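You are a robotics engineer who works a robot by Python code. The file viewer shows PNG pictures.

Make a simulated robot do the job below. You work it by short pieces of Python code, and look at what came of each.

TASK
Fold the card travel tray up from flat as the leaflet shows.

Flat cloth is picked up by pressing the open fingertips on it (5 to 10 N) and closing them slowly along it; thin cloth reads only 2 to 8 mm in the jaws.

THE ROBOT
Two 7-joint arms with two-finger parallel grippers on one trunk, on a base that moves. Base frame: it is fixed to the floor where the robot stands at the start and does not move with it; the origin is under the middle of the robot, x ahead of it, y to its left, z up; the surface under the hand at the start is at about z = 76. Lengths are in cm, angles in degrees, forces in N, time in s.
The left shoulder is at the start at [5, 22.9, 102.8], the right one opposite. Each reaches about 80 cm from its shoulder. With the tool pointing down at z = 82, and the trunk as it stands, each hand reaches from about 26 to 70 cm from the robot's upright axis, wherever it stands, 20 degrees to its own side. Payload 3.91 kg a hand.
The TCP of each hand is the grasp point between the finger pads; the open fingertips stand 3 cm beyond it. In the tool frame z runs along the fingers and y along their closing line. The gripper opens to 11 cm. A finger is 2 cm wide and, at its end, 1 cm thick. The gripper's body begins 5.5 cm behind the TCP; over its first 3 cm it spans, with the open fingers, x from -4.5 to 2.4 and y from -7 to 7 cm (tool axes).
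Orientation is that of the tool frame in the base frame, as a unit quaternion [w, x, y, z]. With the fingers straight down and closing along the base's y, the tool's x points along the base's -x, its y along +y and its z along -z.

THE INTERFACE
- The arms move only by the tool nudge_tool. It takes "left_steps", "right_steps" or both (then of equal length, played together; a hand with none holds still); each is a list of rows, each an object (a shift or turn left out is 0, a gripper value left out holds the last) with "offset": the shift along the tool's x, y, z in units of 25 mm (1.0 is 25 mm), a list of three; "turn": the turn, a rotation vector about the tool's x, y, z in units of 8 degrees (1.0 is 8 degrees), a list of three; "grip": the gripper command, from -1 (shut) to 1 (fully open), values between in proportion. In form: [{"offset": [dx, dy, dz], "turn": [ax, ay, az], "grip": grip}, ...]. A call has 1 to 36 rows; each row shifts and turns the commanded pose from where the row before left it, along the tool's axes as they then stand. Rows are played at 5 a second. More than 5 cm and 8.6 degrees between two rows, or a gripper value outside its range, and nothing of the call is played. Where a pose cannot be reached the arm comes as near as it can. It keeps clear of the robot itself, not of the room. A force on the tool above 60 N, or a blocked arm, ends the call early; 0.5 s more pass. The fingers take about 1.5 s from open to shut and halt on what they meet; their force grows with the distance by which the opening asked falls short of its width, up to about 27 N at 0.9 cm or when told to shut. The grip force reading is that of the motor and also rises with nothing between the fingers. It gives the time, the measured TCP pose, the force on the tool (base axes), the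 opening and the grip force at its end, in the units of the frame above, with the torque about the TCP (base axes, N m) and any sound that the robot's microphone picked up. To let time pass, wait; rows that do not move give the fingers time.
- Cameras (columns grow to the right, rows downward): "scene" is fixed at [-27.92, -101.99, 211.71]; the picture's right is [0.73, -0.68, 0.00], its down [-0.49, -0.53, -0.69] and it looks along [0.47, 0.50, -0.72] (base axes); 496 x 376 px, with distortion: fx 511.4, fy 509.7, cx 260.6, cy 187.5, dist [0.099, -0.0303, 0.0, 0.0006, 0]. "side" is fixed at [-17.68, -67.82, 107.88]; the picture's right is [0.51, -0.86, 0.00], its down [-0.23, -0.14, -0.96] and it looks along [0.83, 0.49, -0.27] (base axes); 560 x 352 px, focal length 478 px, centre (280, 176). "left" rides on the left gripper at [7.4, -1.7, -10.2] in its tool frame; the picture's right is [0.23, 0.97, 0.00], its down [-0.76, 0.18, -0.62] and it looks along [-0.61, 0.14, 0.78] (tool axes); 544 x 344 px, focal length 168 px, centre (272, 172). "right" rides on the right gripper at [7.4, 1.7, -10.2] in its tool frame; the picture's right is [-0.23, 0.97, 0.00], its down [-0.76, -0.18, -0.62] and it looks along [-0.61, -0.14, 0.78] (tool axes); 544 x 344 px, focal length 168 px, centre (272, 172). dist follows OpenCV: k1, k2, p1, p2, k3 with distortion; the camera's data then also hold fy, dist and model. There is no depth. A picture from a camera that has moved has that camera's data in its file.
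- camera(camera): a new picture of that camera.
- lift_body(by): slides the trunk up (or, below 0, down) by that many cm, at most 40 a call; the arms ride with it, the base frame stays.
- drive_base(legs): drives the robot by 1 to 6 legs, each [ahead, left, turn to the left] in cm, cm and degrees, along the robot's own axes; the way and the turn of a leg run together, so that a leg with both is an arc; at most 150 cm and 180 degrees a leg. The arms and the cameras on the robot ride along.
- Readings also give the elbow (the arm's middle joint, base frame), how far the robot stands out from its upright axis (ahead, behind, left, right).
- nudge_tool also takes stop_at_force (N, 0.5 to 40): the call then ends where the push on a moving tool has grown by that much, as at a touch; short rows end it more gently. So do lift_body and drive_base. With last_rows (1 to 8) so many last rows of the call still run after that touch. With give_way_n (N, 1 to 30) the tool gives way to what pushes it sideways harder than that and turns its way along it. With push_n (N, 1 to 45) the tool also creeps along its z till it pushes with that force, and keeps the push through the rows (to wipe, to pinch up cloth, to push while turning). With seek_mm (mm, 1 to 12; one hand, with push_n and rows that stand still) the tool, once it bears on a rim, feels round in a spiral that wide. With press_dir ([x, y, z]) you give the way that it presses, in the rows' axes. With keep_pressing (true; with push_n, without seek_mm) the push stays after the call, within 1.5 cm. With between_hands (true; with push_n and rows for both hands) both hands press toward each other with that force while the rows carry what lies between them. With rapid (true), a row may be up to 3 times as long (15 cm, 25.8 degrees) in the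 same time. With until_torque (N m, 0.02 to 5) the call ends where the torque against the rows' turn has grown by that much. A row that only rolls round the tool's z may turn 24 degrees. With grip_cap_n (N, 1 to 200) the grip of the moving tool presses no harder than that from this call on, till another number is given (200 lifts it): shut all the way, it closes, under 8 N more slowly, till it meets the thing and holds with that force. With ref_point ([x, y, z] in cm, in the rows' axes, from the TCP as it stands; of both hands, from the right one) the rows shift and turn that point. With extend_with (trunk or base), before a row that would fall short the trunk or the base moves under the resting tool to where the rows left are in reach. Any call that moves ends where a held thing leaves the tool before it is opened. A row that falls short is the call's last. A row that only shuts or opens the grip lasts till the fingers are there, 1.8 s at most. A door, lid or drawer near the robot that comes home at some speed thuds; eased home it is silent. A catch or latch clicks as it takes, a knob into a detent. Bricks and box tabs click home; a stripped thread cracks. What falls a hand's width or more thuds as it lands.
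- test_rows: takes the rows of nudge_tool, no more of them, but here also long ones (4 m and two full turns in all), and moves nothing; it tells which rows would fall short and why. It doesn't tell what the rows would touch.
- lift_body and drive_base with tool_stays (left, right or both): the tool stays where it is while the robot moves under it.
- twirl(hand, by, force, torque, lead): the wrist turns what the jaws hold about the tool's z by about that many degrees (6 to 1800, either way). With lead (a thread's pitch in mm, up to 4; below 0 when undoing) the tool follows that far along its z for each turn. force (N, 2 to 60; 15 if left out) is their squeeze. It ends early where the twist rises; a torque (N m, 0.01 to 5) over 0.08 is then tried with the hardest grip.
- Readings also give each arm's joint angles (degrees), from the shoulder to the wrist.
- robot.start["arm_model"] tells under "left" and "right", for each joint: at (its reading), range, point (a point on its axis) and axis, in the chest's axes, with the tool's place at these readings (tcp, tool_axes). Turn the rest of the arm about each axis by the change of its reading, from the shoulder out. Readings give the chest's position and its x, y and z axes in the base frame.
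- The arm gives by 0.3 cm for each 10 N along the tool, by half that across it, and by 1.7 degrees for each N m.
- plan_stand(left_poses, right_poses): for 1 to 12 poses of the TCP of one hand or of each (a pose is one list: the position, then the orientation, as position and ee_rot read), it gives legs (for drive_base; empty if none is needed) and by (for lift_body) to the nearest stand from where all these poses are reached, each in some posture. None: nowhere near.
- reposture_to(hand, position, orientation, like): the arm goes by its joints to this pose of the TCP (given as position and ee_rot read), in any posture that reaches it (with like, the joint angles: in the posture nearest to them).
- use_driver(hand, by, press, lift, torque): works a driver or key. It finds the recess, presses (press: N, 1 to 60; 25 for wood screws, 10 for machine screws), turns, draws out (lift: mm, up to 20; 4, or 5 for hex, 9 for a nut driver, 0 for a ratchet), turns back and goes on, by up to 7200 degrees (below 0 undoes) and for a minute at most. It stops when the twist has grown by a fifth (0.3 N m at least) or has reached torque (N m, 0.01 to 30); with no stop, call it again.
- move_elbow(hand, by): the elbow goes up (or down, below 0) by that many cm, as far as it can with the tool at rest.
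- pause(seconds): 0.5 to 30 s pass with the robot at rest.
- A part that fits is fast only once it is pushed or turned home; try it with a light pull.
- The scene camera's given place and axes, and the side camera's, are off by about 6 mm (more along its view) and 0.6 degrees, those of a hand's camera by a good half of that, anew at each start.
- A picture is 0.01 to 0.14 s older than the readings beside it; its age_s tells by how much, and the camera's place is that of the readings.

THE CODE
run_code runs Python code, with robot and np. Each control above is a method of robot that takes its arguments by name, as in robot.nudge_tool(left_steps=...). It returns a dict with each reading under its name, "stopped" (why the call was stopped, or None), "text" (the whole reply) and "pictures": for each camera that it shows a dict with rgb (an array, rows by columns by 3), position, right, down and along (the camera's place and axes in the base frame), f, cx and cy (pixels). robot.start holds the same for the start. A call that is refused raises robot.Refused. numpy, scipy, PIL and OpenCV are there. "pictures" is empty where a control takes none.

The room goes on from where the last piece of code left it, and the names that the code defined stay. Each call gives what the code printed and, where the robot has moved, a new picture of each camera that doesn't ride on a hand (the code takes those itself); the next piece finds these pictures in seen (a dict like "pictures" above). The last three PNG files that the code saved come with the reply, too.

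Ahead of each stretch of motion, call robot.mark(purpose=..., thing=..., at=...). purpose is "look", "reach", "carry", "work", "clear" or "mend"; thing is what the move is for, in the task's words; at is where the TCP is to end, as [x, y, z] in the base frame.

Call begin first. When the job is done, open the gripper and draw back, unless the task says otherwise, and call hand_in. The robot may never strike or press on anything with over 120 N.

Request:
begin()

```text
The code runs in /workdir/runs/start0.
clock: 0.0
left_position: [40.18, 23.61, 106.11]
left_ee_rot: [-0.001, -0.001, 1.0, 0.0]
left_ft_force: [-0.5, 0.9, 0.2]
left_ft_torque: [0.0, -0.01, 0.02]
left_opening: 11.04
left_grasp_force: 0.0
left_joint angles: [113.8, 50.2, -78.4, 101.6, -67.2, 115.2, -121.8]
left_elbow: [24.54, 45.48, 111.82]
right_position: [39.36, -13.74, 104.64]
right_ee_rot: [0.0, 0.0, 1.0, 0.0]
right_ft_force: [-0.2, -0.3, 0.4]
right_ft_torque: [0.0, 0.01, -0.02]
right_opening: 11.01
right_grasp_force: 0.0
right_joint angles: [105.0, 35.0, -69.0, 102.7, -69.8, 115.2, -105.4]
right_elbow: [30.43, -39.03, 110.55]
trunk travel left (down, up): [-24.8, 25.5]
robot x, y, heading: [-0.02, 0.25, 0.1]
stands out: [44.8, 29.5, 52.2, 45.9]
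chest position: [-0.02, -0.1, 102.83]
chest axes: [[1.0, 0.0, 0.0], [0.0, 1.0, 0.0], [0.0, 0.0, 1.0]]
at 0 s; pictures: scene, side
```

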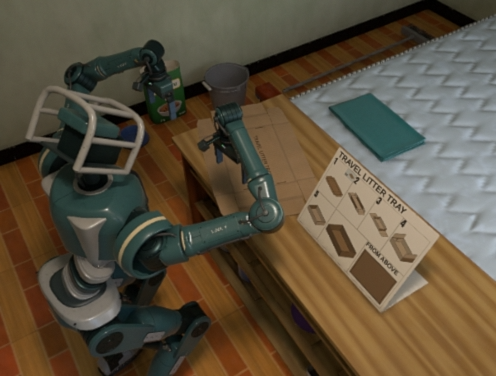

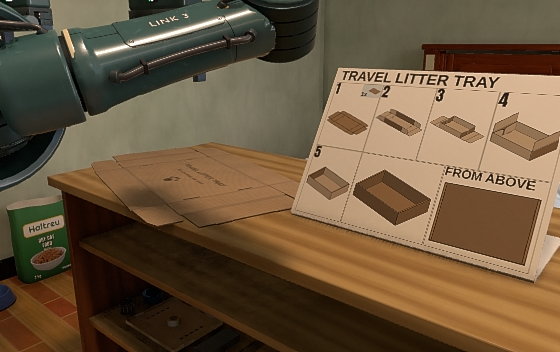

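```python
import numpy as np, cv2
from PIL import Image
print(robot.start.keys())
P={}
for c in ['scene','side','left','right']:
    r=robot.camera(camera=c)
    p=r['pictures'][c]; P[c]=p
    print(c,{k:v for k,v in p.items() if k!='rgb'})
def up(rgb,name,box=None,s=3):
    im=Image.fromarray(np.asarray(rgb).astype(np.uint8))
    if box: im=im.crop(box)
    im=im.resize((int(im.width*s),int(im.height*s)),Image.LANCZOS); im.save(name)
up(P['side']['rgb'],'a.png',(280,55,560,290),5)
up(P['left']['rgb'],'b.png',None,2.5)
up(P['right']['rgb'],'c.png',None,2.5)
print(robot.start['arm_model'])
```

```text
dict_keys(['stopped', 'text', 'clock', 'left_position', 'left_ee_rot', 'left_ft_force', 'left_ft_torque', 'left_opening', 'left_grasp_force', 'left_joint angles', 'left_elbow', 'right_position', 'right_ee_rot', 'right_ft_force', 'right_ft_torque', 'right_opening', 'right_grasp_force', 'right_joint angles', 'right_elbow', 'trunk travel left (down, up)', 'robot x, y, heading', 'stands out', 'chest position', 'chest axes', 'pictures', 'arm_model'])
scene {'position': array([ -27.92, -101.99,  211.71]), 'right': array([ 0.7311, -0.6823,  0.    ]), 'down': array([-0.4934, -0.5287, -0.6906]), 'along': array([ 0.4712,  0.5049, -0.7232]), 'f': 511.4, 'cx': 260.6, 'cy': 187.5, 'fy': 509.7, 'dist': array([ 0.099 , -0.0303,  0.    ,  0.0006,  0.    ]), 'model': 'radial', 'age_s': 0.048}
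side {'position': array([-17.68, -67.82, 107.88]), 'right': array([ 0.5124, -0.8588,  0.    ]), 'down': array([-0.2303, -0.1374, -0.9634]), 'along': array([ 0.8273,  0.4936, -0.2682]), 'f': 477.7, 'cx': 280.0, 'cy': 176.0, 'age_s': 0.049}
left {'position': array([ 32.65,  21.86, 116.27]), 'right': array([-2.278e-01,  9.737e-01,  3.000e-04]), 'down': array([0.7621, 0.178 , 0.6225]), 'along': array([ 0.6061,  0.142 , -0.7826]), 'f': 167.5, 'cx': 272.0, 'cy': 172.0, 'age_s': 0.044}
right {'position': array([ 31.91, -11.99, 114.93]), 'right': array([2.266e-01, 9.740e-01, 4.000e-04]), 'down': array([ 0.7613, -0.1774,  0.6237]), 'along': array([ 0.6075, -0.141 , -0.7817]), 'f': 167.5, 'cx': 272.0, 'cy': 172.0, 'age_s': 0.051}
{'left': {'at': [113.77, 50.21, -78.42, 101.62, -67.21, 115.16, -121.77], 'range': [[-66.0, 170.0], [-23.0, 147.0], [-147.0, 147.0], [2.0, 144.0], [-164.0, 164.0], [-115.0, 115.0], [-172.0, 172.0]], 'point': [[5.0, 16.46, 0.0], [5.0, 22.9, 0.0], [10.45, 30.05, 2.4], [24.37, 45.47, 8.97], [30.35, 39.34, 13.75], [40.09, 23.65, 22.43], [40.09, 23.65, 16.93]], 'axis': [[0.0, -1.0, 0.0], [-0.4031, 0.0, 0.9152], [-0.5857, -0.7684, -0.258], [0.536, -0.1285, -0.8344], [-0.4775, 0.7689, -0.4252], [0.8494, 0.5277, 0.0001], [-0.0001, -0.0001, 1.0]], 'slides': [False, False, False, False, False, False, False], 'tcp': [40.09, 23.65, 3.43], 'tool_axes': [[-1.0, -0.0014, -0.0001], [-0.0014, 1.0, 0.0001], [0.0001, 0.0001, -1.0]]}, 'right': {'at': [104.96, 34.97, -69.04, 102.73, -69.77, 115.16, -105.38], 'range': [[-66.0, 170.0], [-23.0, 147.0], [-147.0, 147.0], [2.0, 144.0], [-164.0, 164.0], [-115.0, 115.0], [-172.0, 172.0]], 'point': [[5.0, -16.46, 0.0], [5.0, -22.9, 0.0], [12.36, -28.23, 1.97], [30.39, -39.14, 7.52], [34.43, -31.54, 12.23], [39.32, -13.74, 20.91], [39.32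, -13.74, 15.41]], 'axis': [[0.0, -1.0, 0.0], [0.2581, 0.0, -0.9661], [0.7917, -0.5732, 0.2115], [-0.4391, -0.2931, 0.8493], [0.2399, 0.8727, 0.4252], [-0.9642, 0.265, 0.0], [0.0, 0.0, -1.0]], 'slides': [False, False, False, False, False, False, False], 'tcp': [39.32, -13.74, 1.91], 'tool_axes': [[-1.0, -0.0001, 0.0], [-0.0001, 1.0, 0.0], [0.0, 0.0, -1.0]]}}
at 0 s; pictures: a.png, b.png, c.png
```

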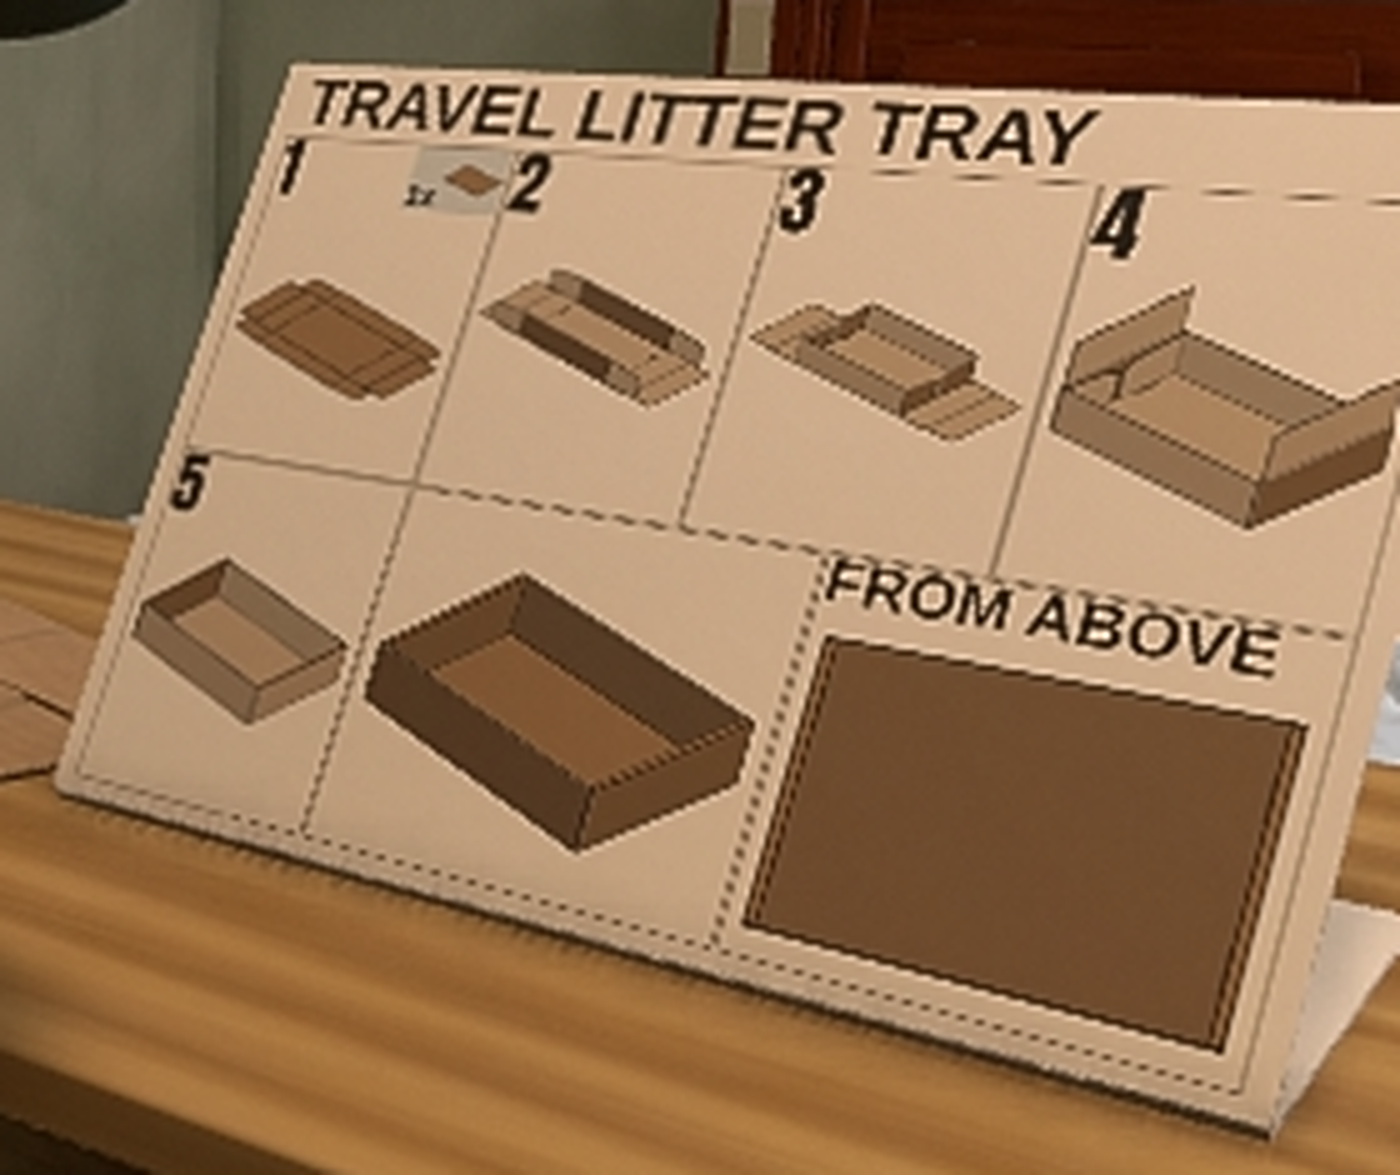

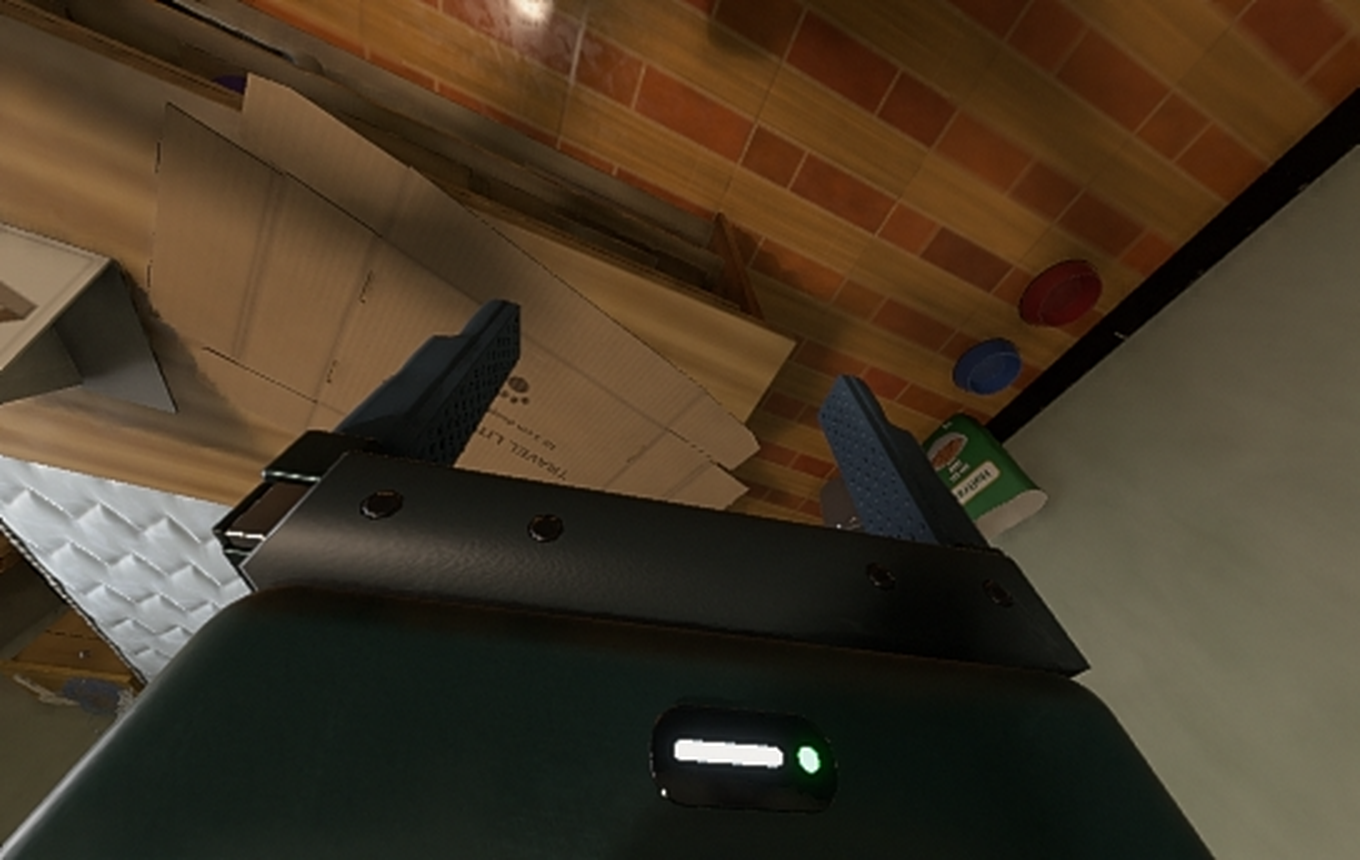

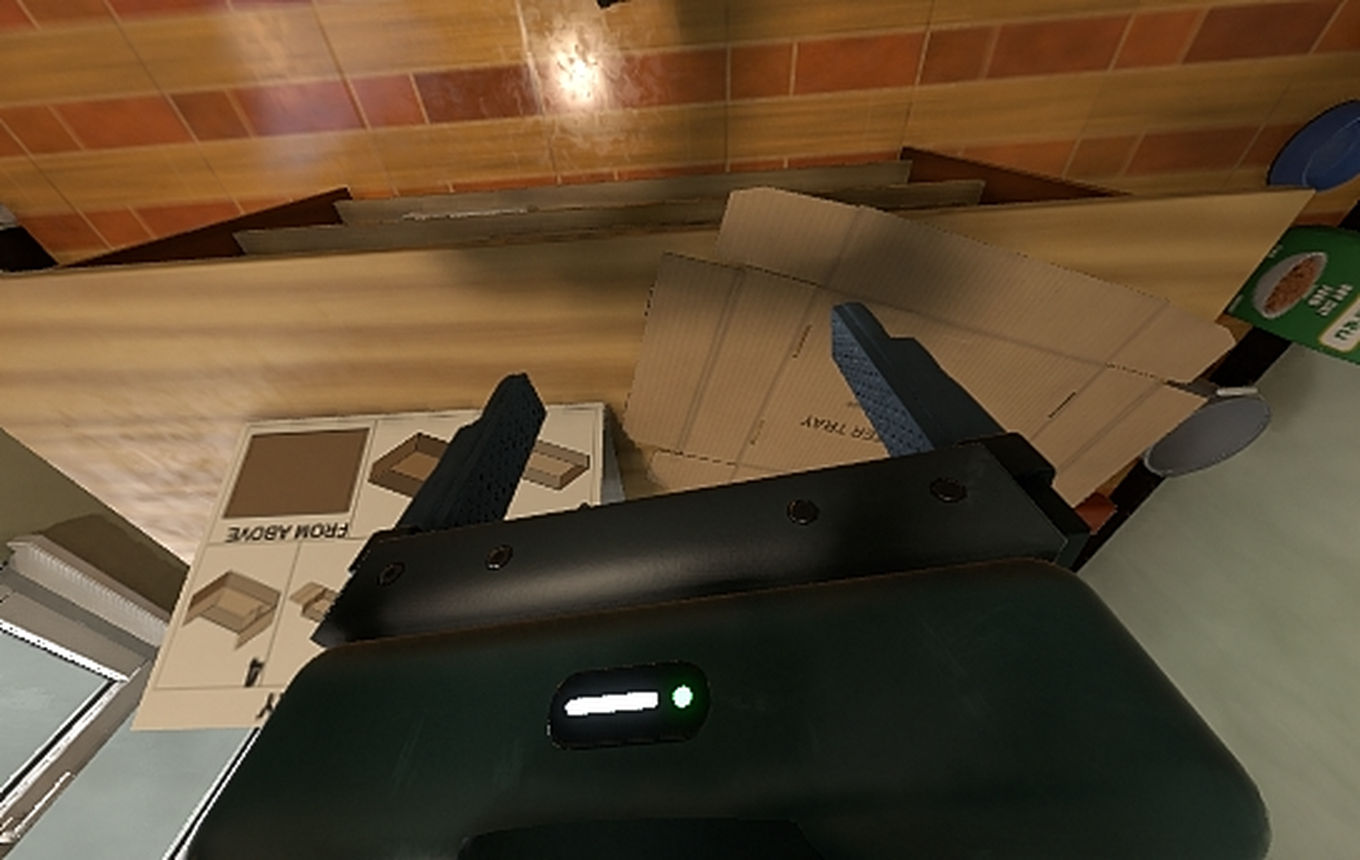

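```python
def proj(p,X):
    X=np.asarray(X,float); d=X-p['position']
    x=d@p['right']; y=d@p['down']; z=d@p['along']
    z=np.where(z>1e-3,z,1e-3)
    x=x/z;y=y/z
    if 'dist' in p and p['dist'] is not None:
        k1,k2,p1,p2,k3=p['dist']; r2=x*x+y*y
        f=1+k1*r2+k2*r2**2+k3*r2**3
        x,y=x*f+2*p1*x*y+p2*(r2+2*x*x), y*f+p1*(r2+2*y*y)+2*p2*x*y
    return np.stack([p['f']*x+p['cx'],p.get('fy',p['f'])*y+p['cy']],-1)
def ray(p,u,v):
    x=(u-p['cx'])/p['f']; y=(v-p['cy'])/p.get('fy',p['f'])
    if 'dist' in p:
        K=np.array([[p['f'],0,p['cx']],[0,p['fy'],p['cy']],[0,0,1]])
        x,y=cv2.undistortPoints(np.array([[[u,v]]],float),K,np.array(p['dist']))[0,0]
    d=p['right']*x+p['down']*y+p['along']; return d/np.linalg.norm(d)
def onz(p,u,v,z=76):
    d=ray(p,u,v); return p['position']+d*(z-p['position'][2])/d[2]
def rect(p,z=76,x0=15,x1=85,y0=-45,y1=45,s=14,grid=True):
    # image: up = +x, left = +y
    xs=x1-(np.arange(int((x1-x0)*s))+.5)/s; ys=y1-(np.arange(int((y1-y0)*s))+.5)/s
    X,Y=np.meshgrid(xs,ys,indexing='ij')
    uv=proj(p,np.stack([X,Y,np.full_like(X,z)],-1)).astype(np.float32)-0.5
    im=cv2.remap(np.ascontiguousarray(p['rgb']).astype(np.uint8),uv[...,0],uv[...,1],cv2.INTER_CUBIC)
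    im=np.clip((im/255.)**0.8*1.2*255,0,255).astype(np.uint8)
    if grid:
        for x in range(int(np.ceil(x0/10))*10,int(x1)+1,10):
            for y in range(int(np.ceil(y0/10))*10,int(y1)+1,10):
                c=(int((y1-y)*s),int((x1-x)*s)); cv2.drawMarker(im,c,(0,255,255),cv2.MARKER_CROSS,8,1)
                cv2.putText(im,f"{x},{y}",(c[0]+3,c[1]-3),0,0.35,(0,255,255),1)
    return im
for c,n in (('scene','a'),('left','b'),('right','c')):
    Image.fromarray(rect(P[c])).save(n+'.png')
```

```text
at 0 s; pictures: a.png, b.png, c.png
```

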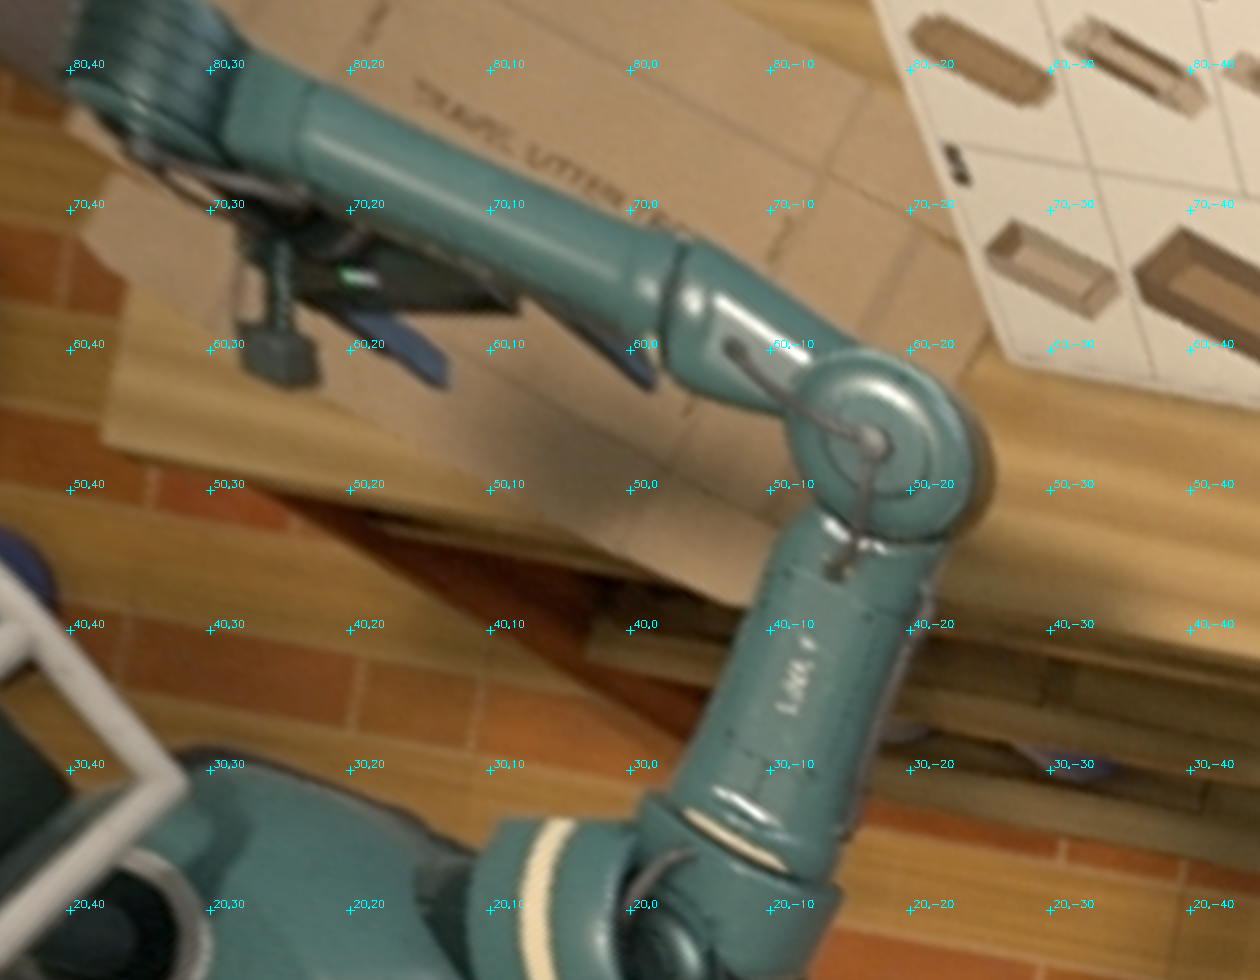

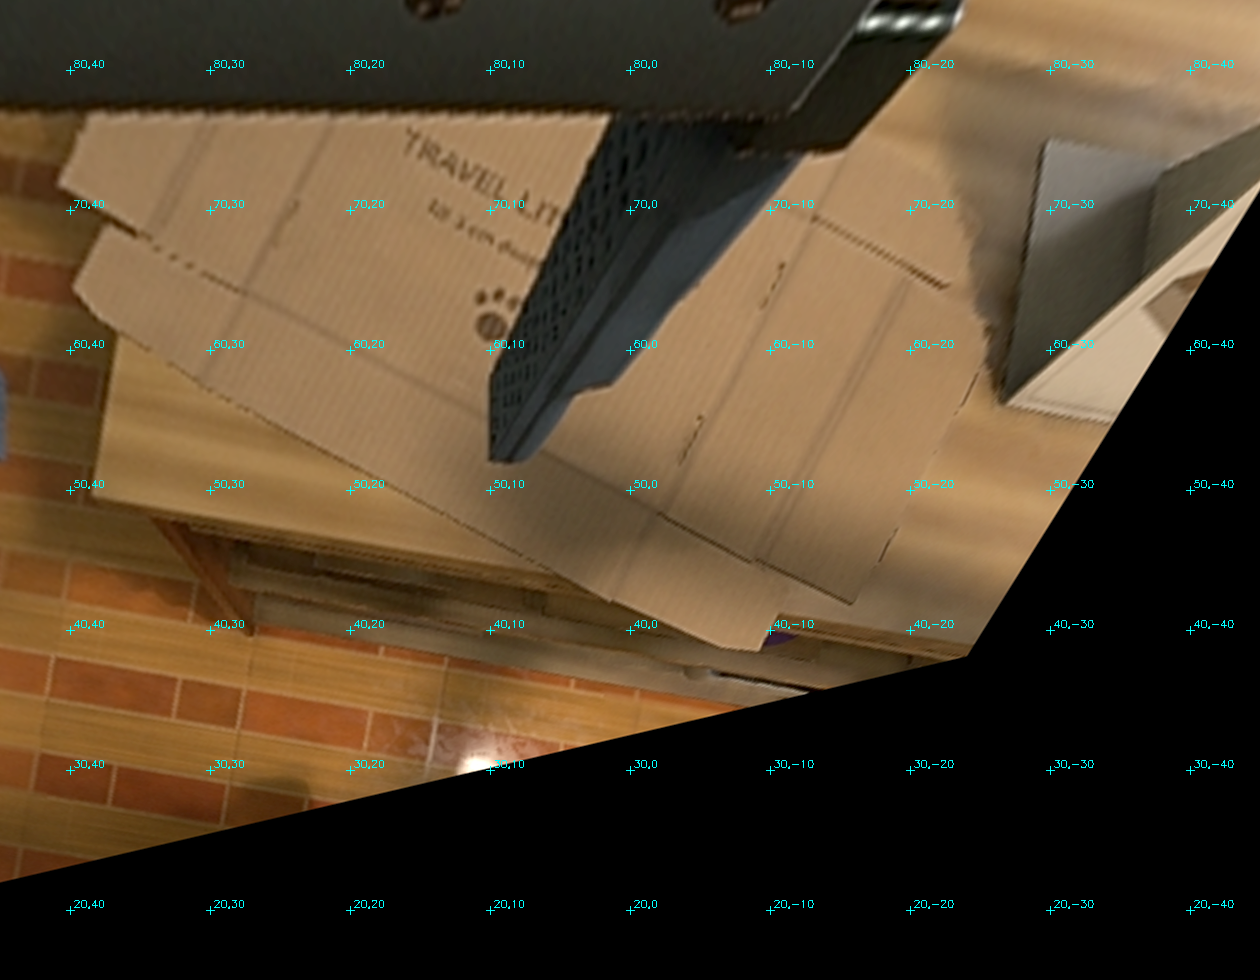

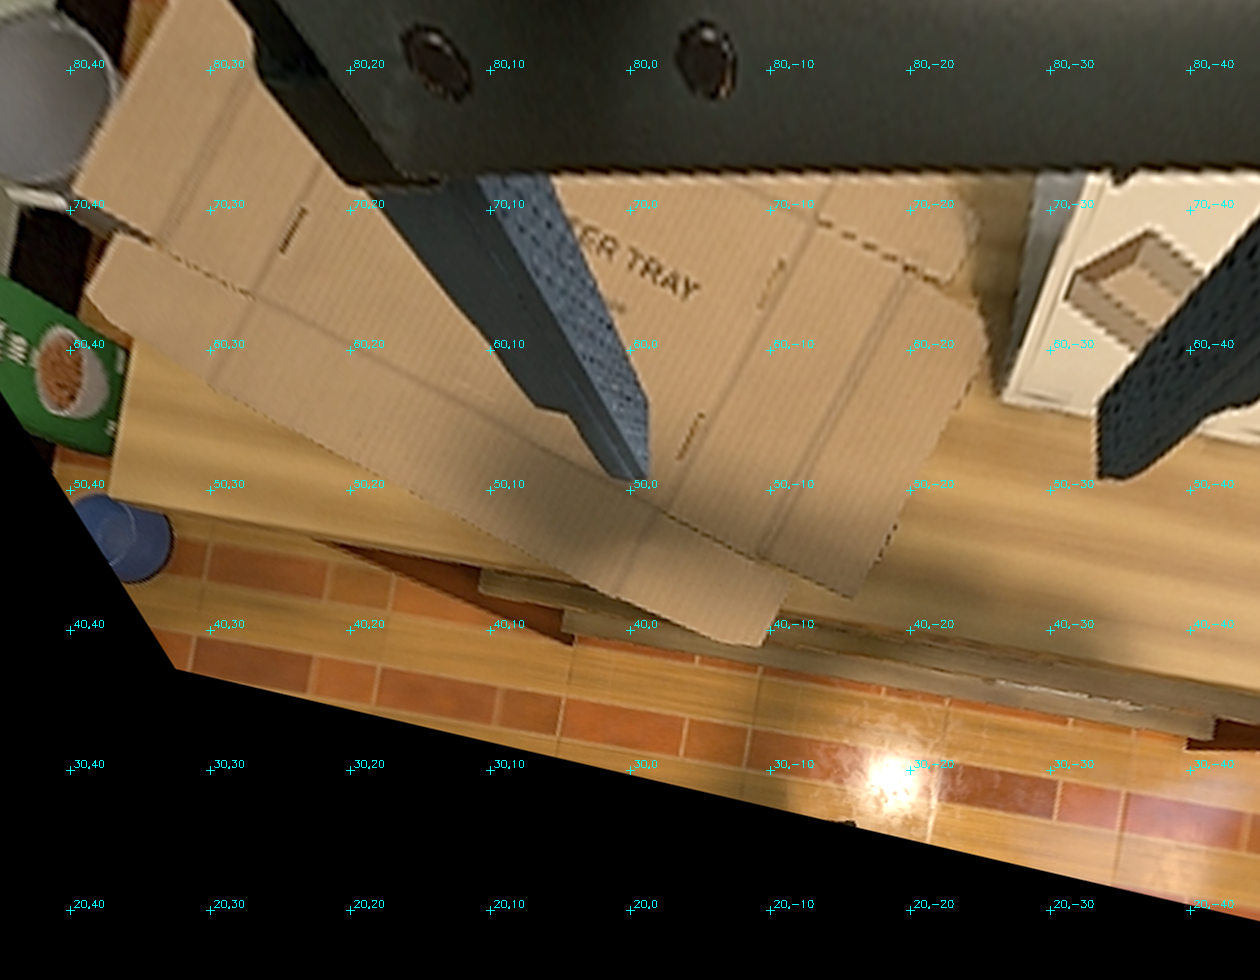

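```python
Image.fromarray(rect(P['scene'],x0=30,x1=115,y0=-50,y1=55,s=12)).save('a.png')
up(P['side']['rgb'],'b.png',(40,130,320,250),5)
up(P['scene']['rgb'],'c.png',(160,80,360,250),6)
```

```text
at 0 s; pictures: a.png, b.png, c.png
```

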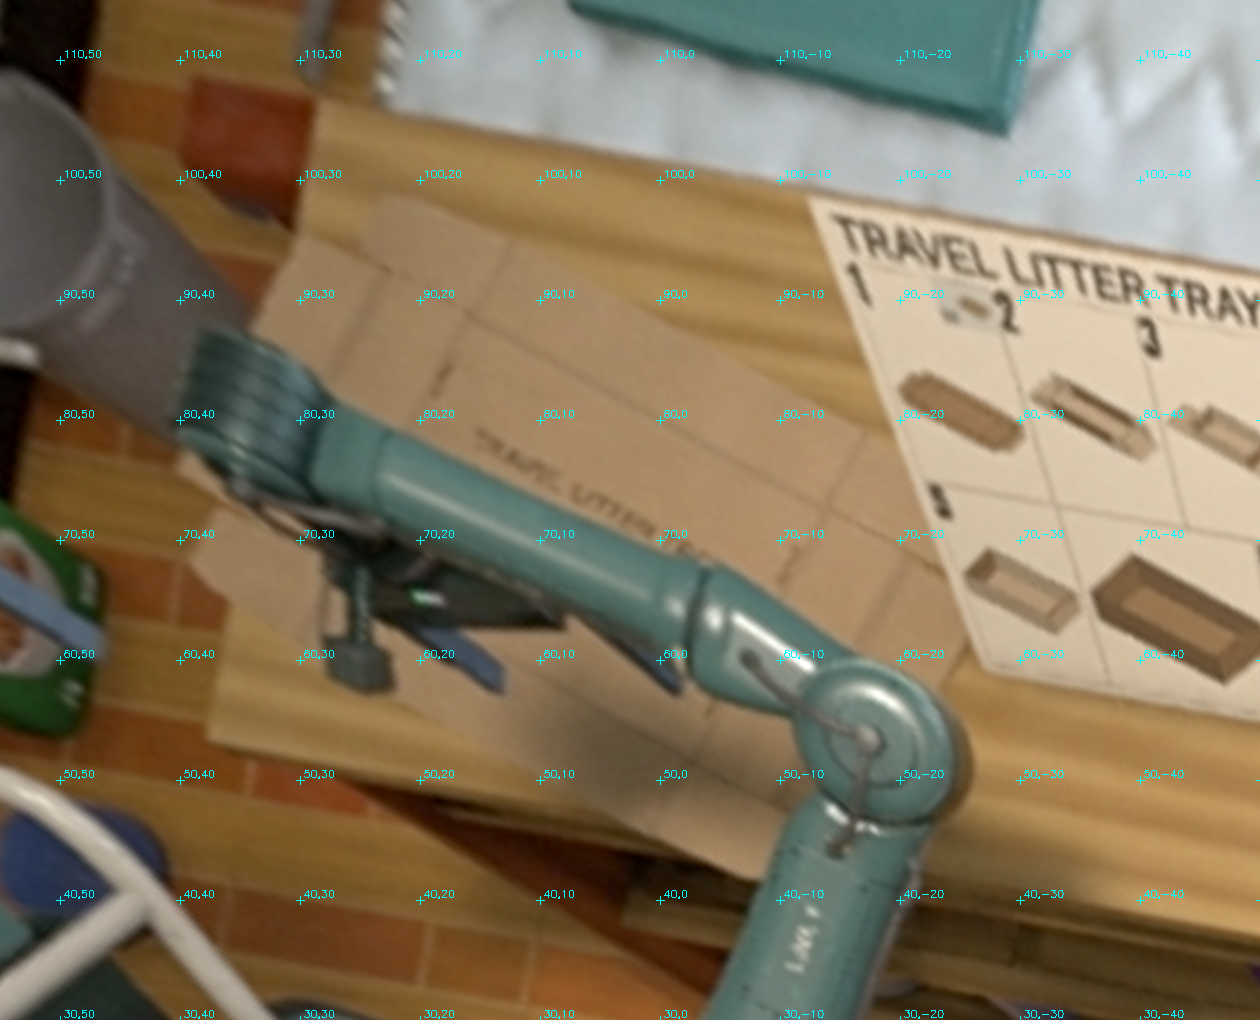

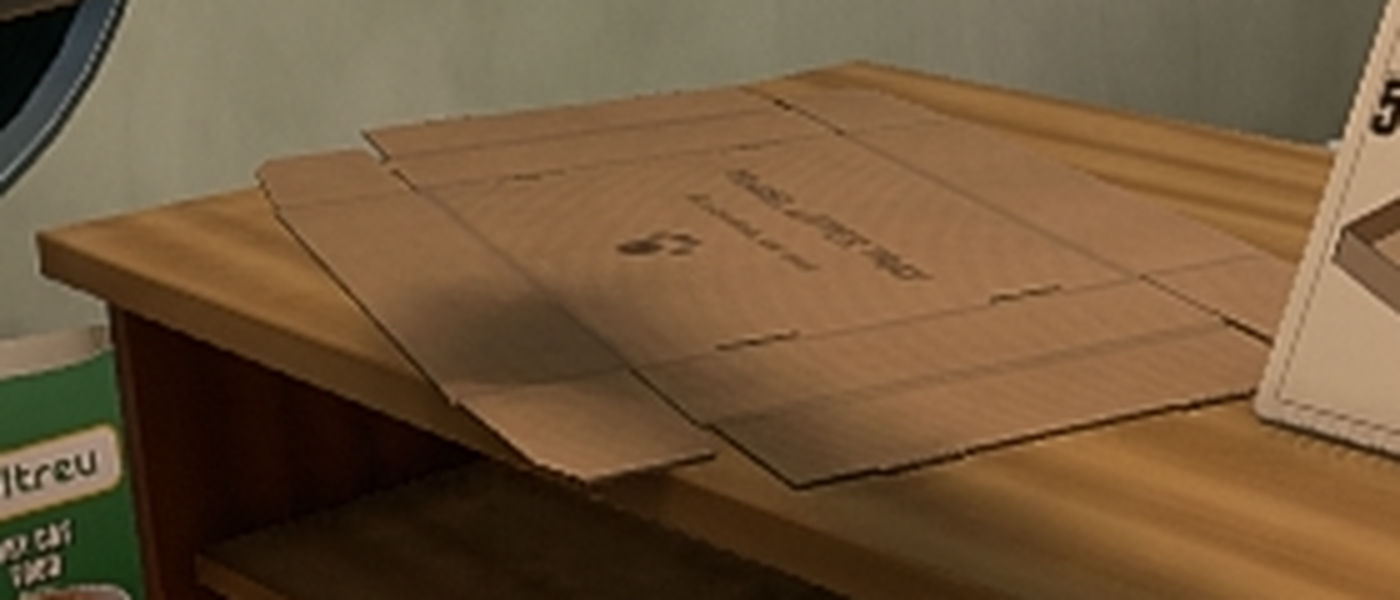

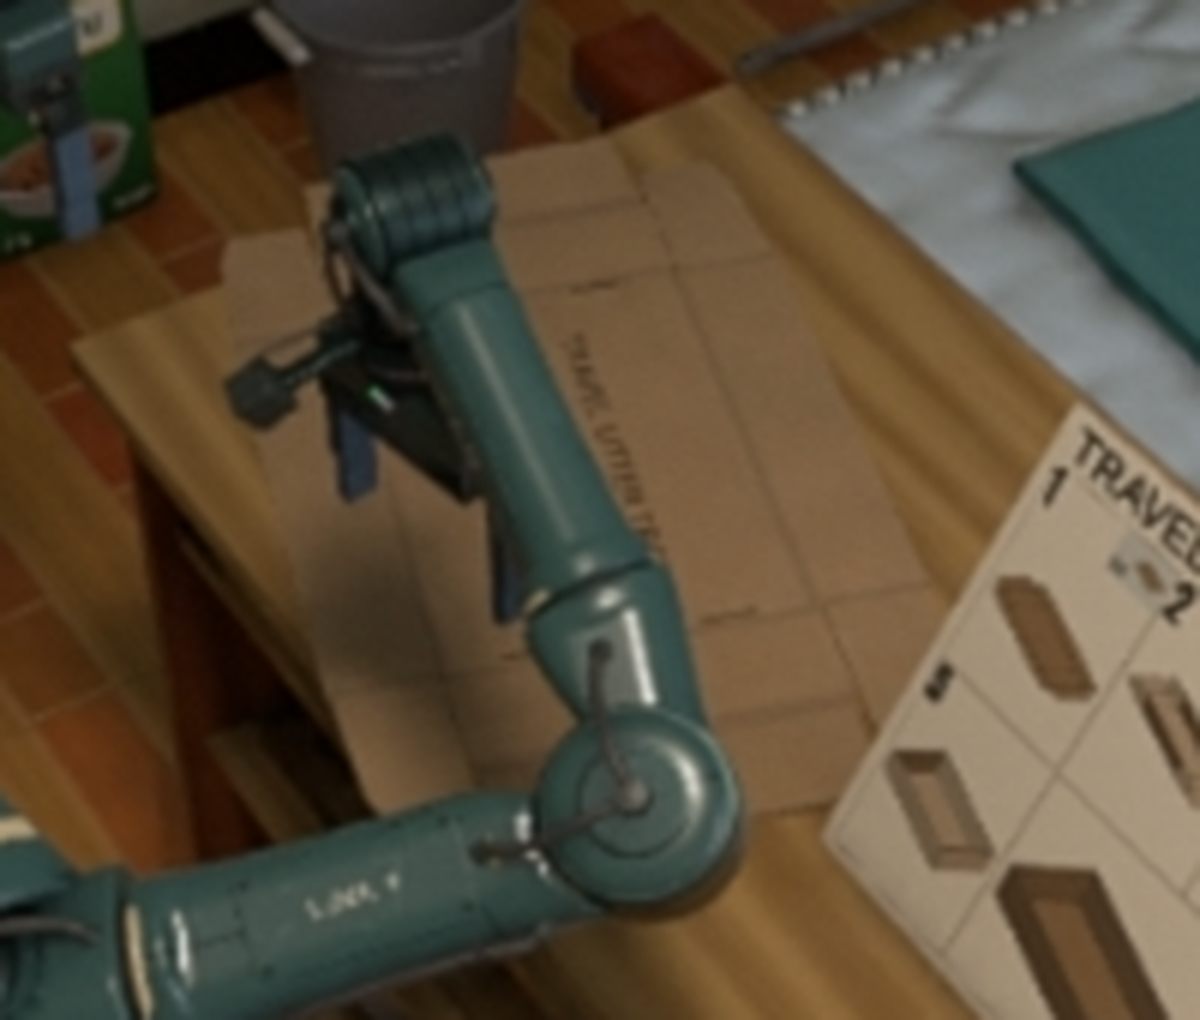

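```python
def zoom(p,name,box,s=8,pts=None,lines=None,gain=1.0,step=10):
    rgb=np.asarray(p['rgb']).astype(np.uint8)
    x0,y0,x1,y1=box
    im=cv2.resize(rgb[y0:y1,x0:x1],None,fx=s,fy=s,interpolation=cv2.INTER_CUBIC)
    im=np.clip((im/255.)**0.8*gain*255,0,255).astype(np.uint8).copy()
    for x in range((x0//step+1)*step,x1,step):
        cv2.line(im,(int((x-x0)*s),0),(int((x-x0)*s),8),(0,255,255),1); cv2.putText(im,str(x),(int((x-x0)*s)-10,20),0,0.35,(0,255,255),1)
    for y in range((y0//step+1)*step,y1,step):
        cv2.line(im,(0,int((y-y0)*s)),(8,int((y-y0)*s)),(0,255,255),1); cv2.putText(im,str(y),(10,int((y-y0)*s)+4),0,0.35,(0,255,255),1)
    if lines is not None:
        for L in lines:
            uv=(proj(p,np.array(L))-[x0,y0])*s
            cv2.polylines(im,[np.round(uv*16).astype(np.int32)],False,(0,255,0),1,cv2.LINE_AA,4)
    if pts is not None:
        for q in (proj(p,np.array(pts))-[x0,y0])*s:
            cv2.circle(im,(int(q[0]),int(q[1])),3,(255,0,0),1)
    if name: Image.fromarray(im).save(name)
    return im
zoom(P['side'],'a.png',(80,135,200,235),11,gain=1.2)
zoom(P['side'],'b.png',(185,135,305,235),11,gain=1.2)
zoom(P['left'],'c.png',(50,20,190,180),8,gain=1.4)
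```

```text
at 0 s; pictures: a.png, b.png, c.png
```

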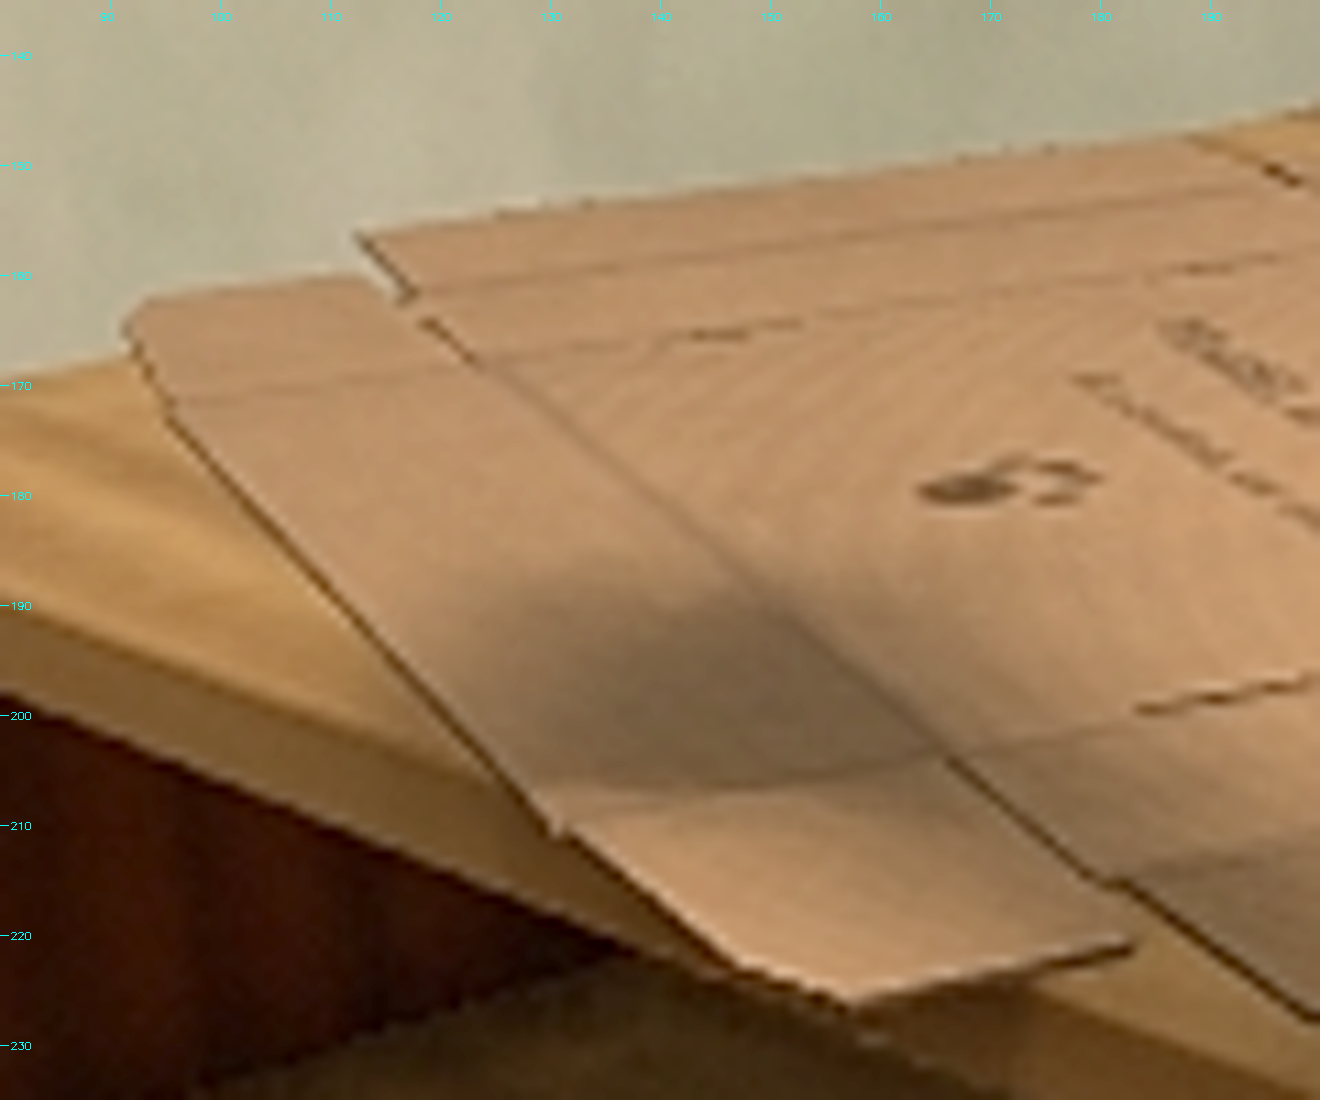

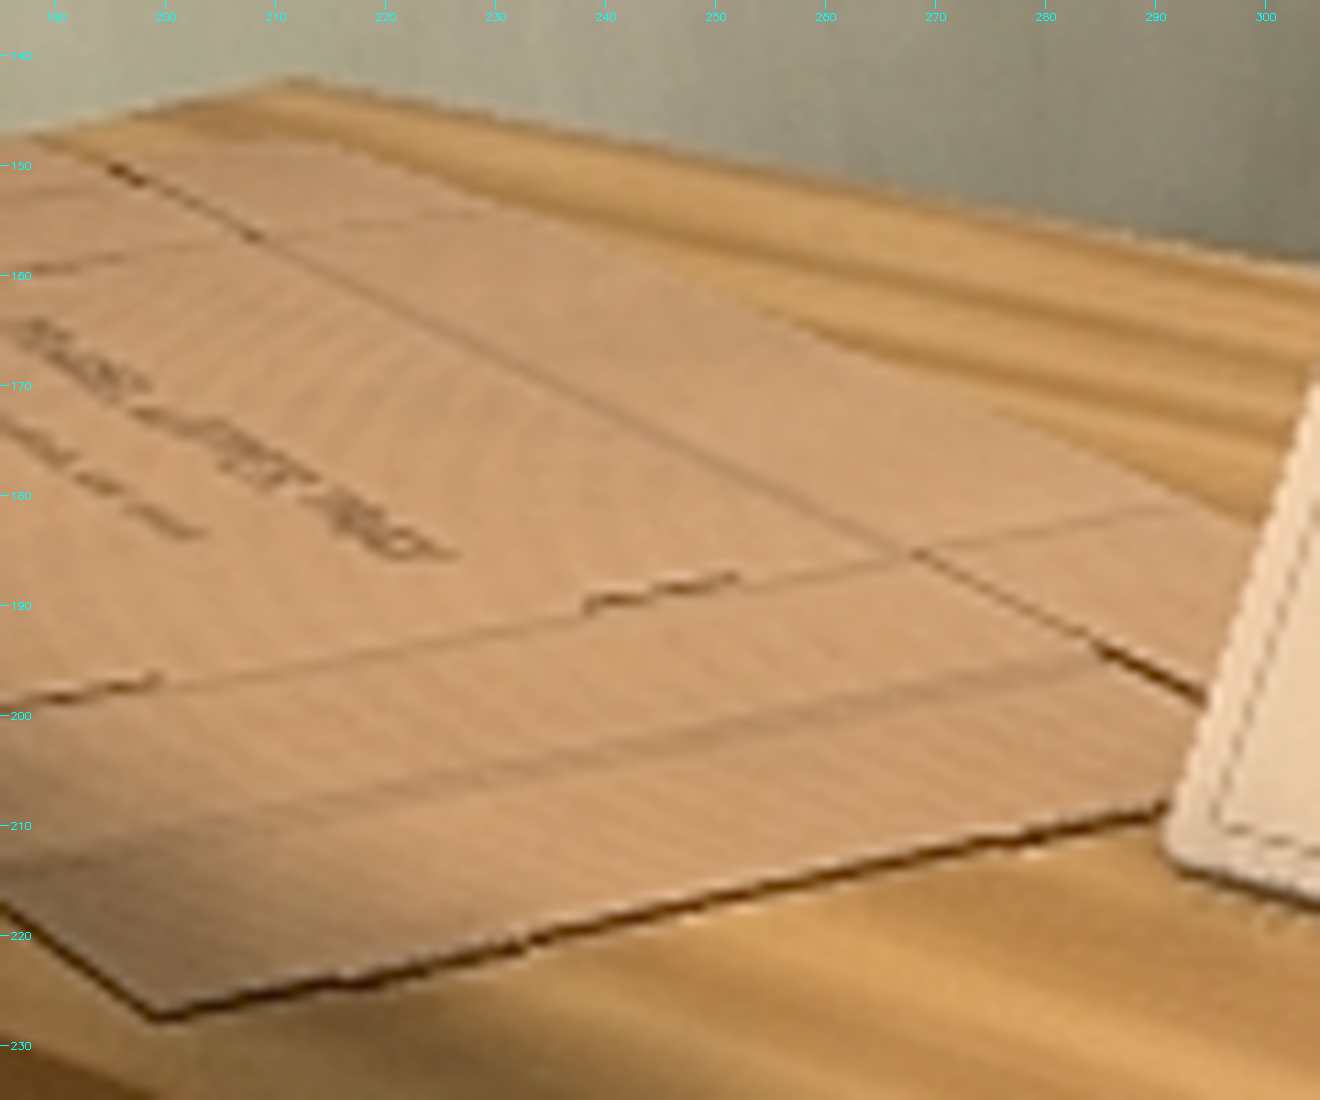

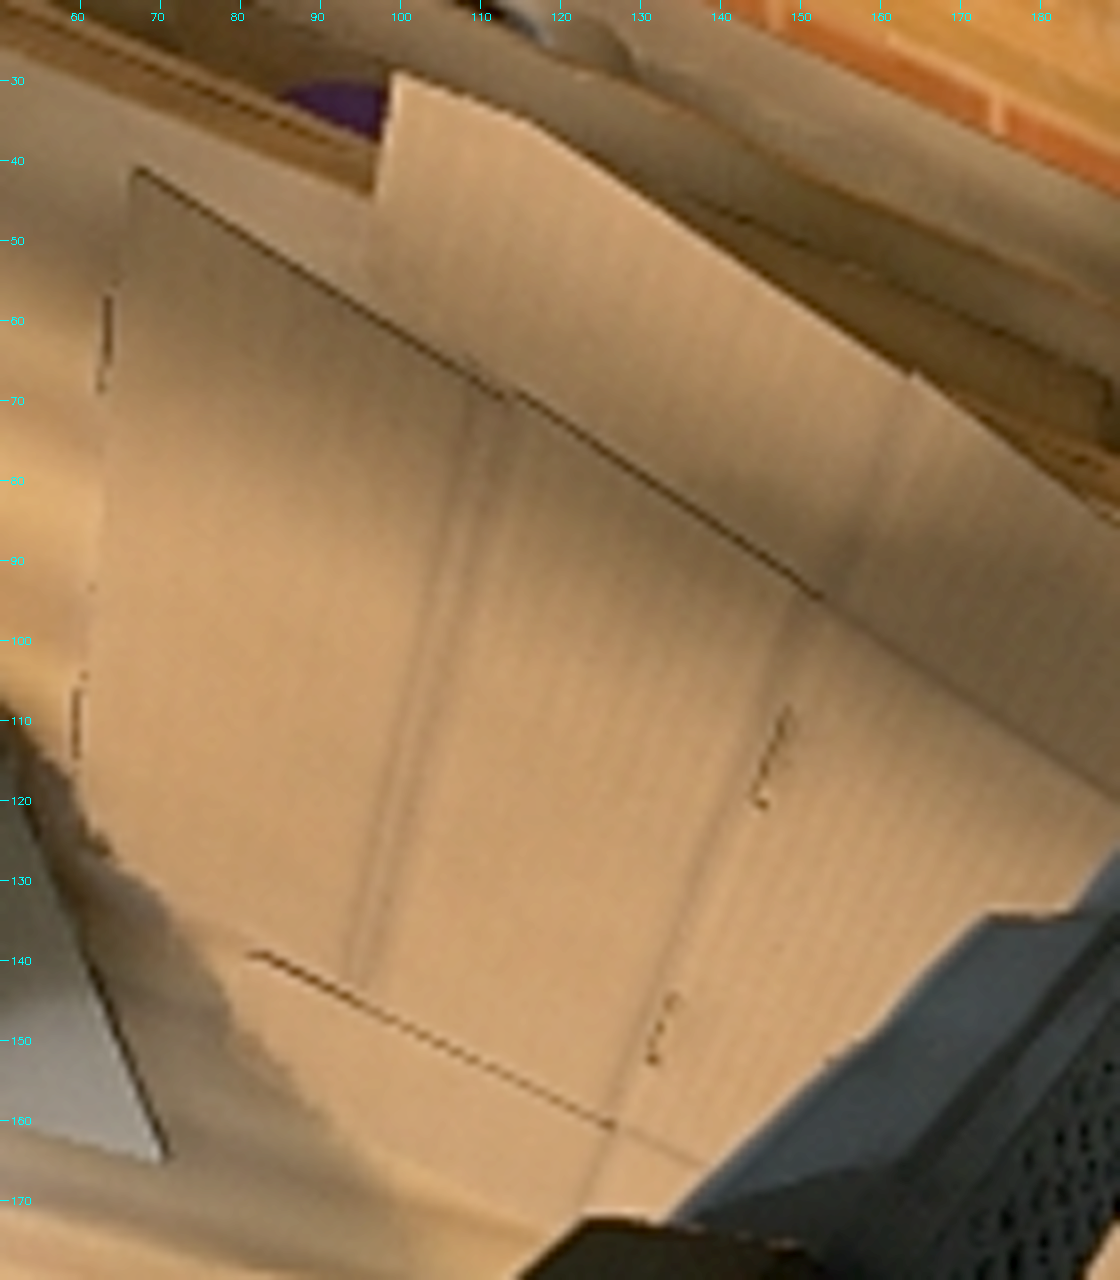

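```python
zoom(P['right'],'a.png',(240,65,380,205),9,gain=1.3)
zoom(P['right'],'b.png',(380,95,510,210),10,gain=1.3)
zoom(P['left'],'c.png',(190,100,330,210),10,gain=1.3)
```

```text
at 0 s; pictures: a.png, b.png, c.png
```

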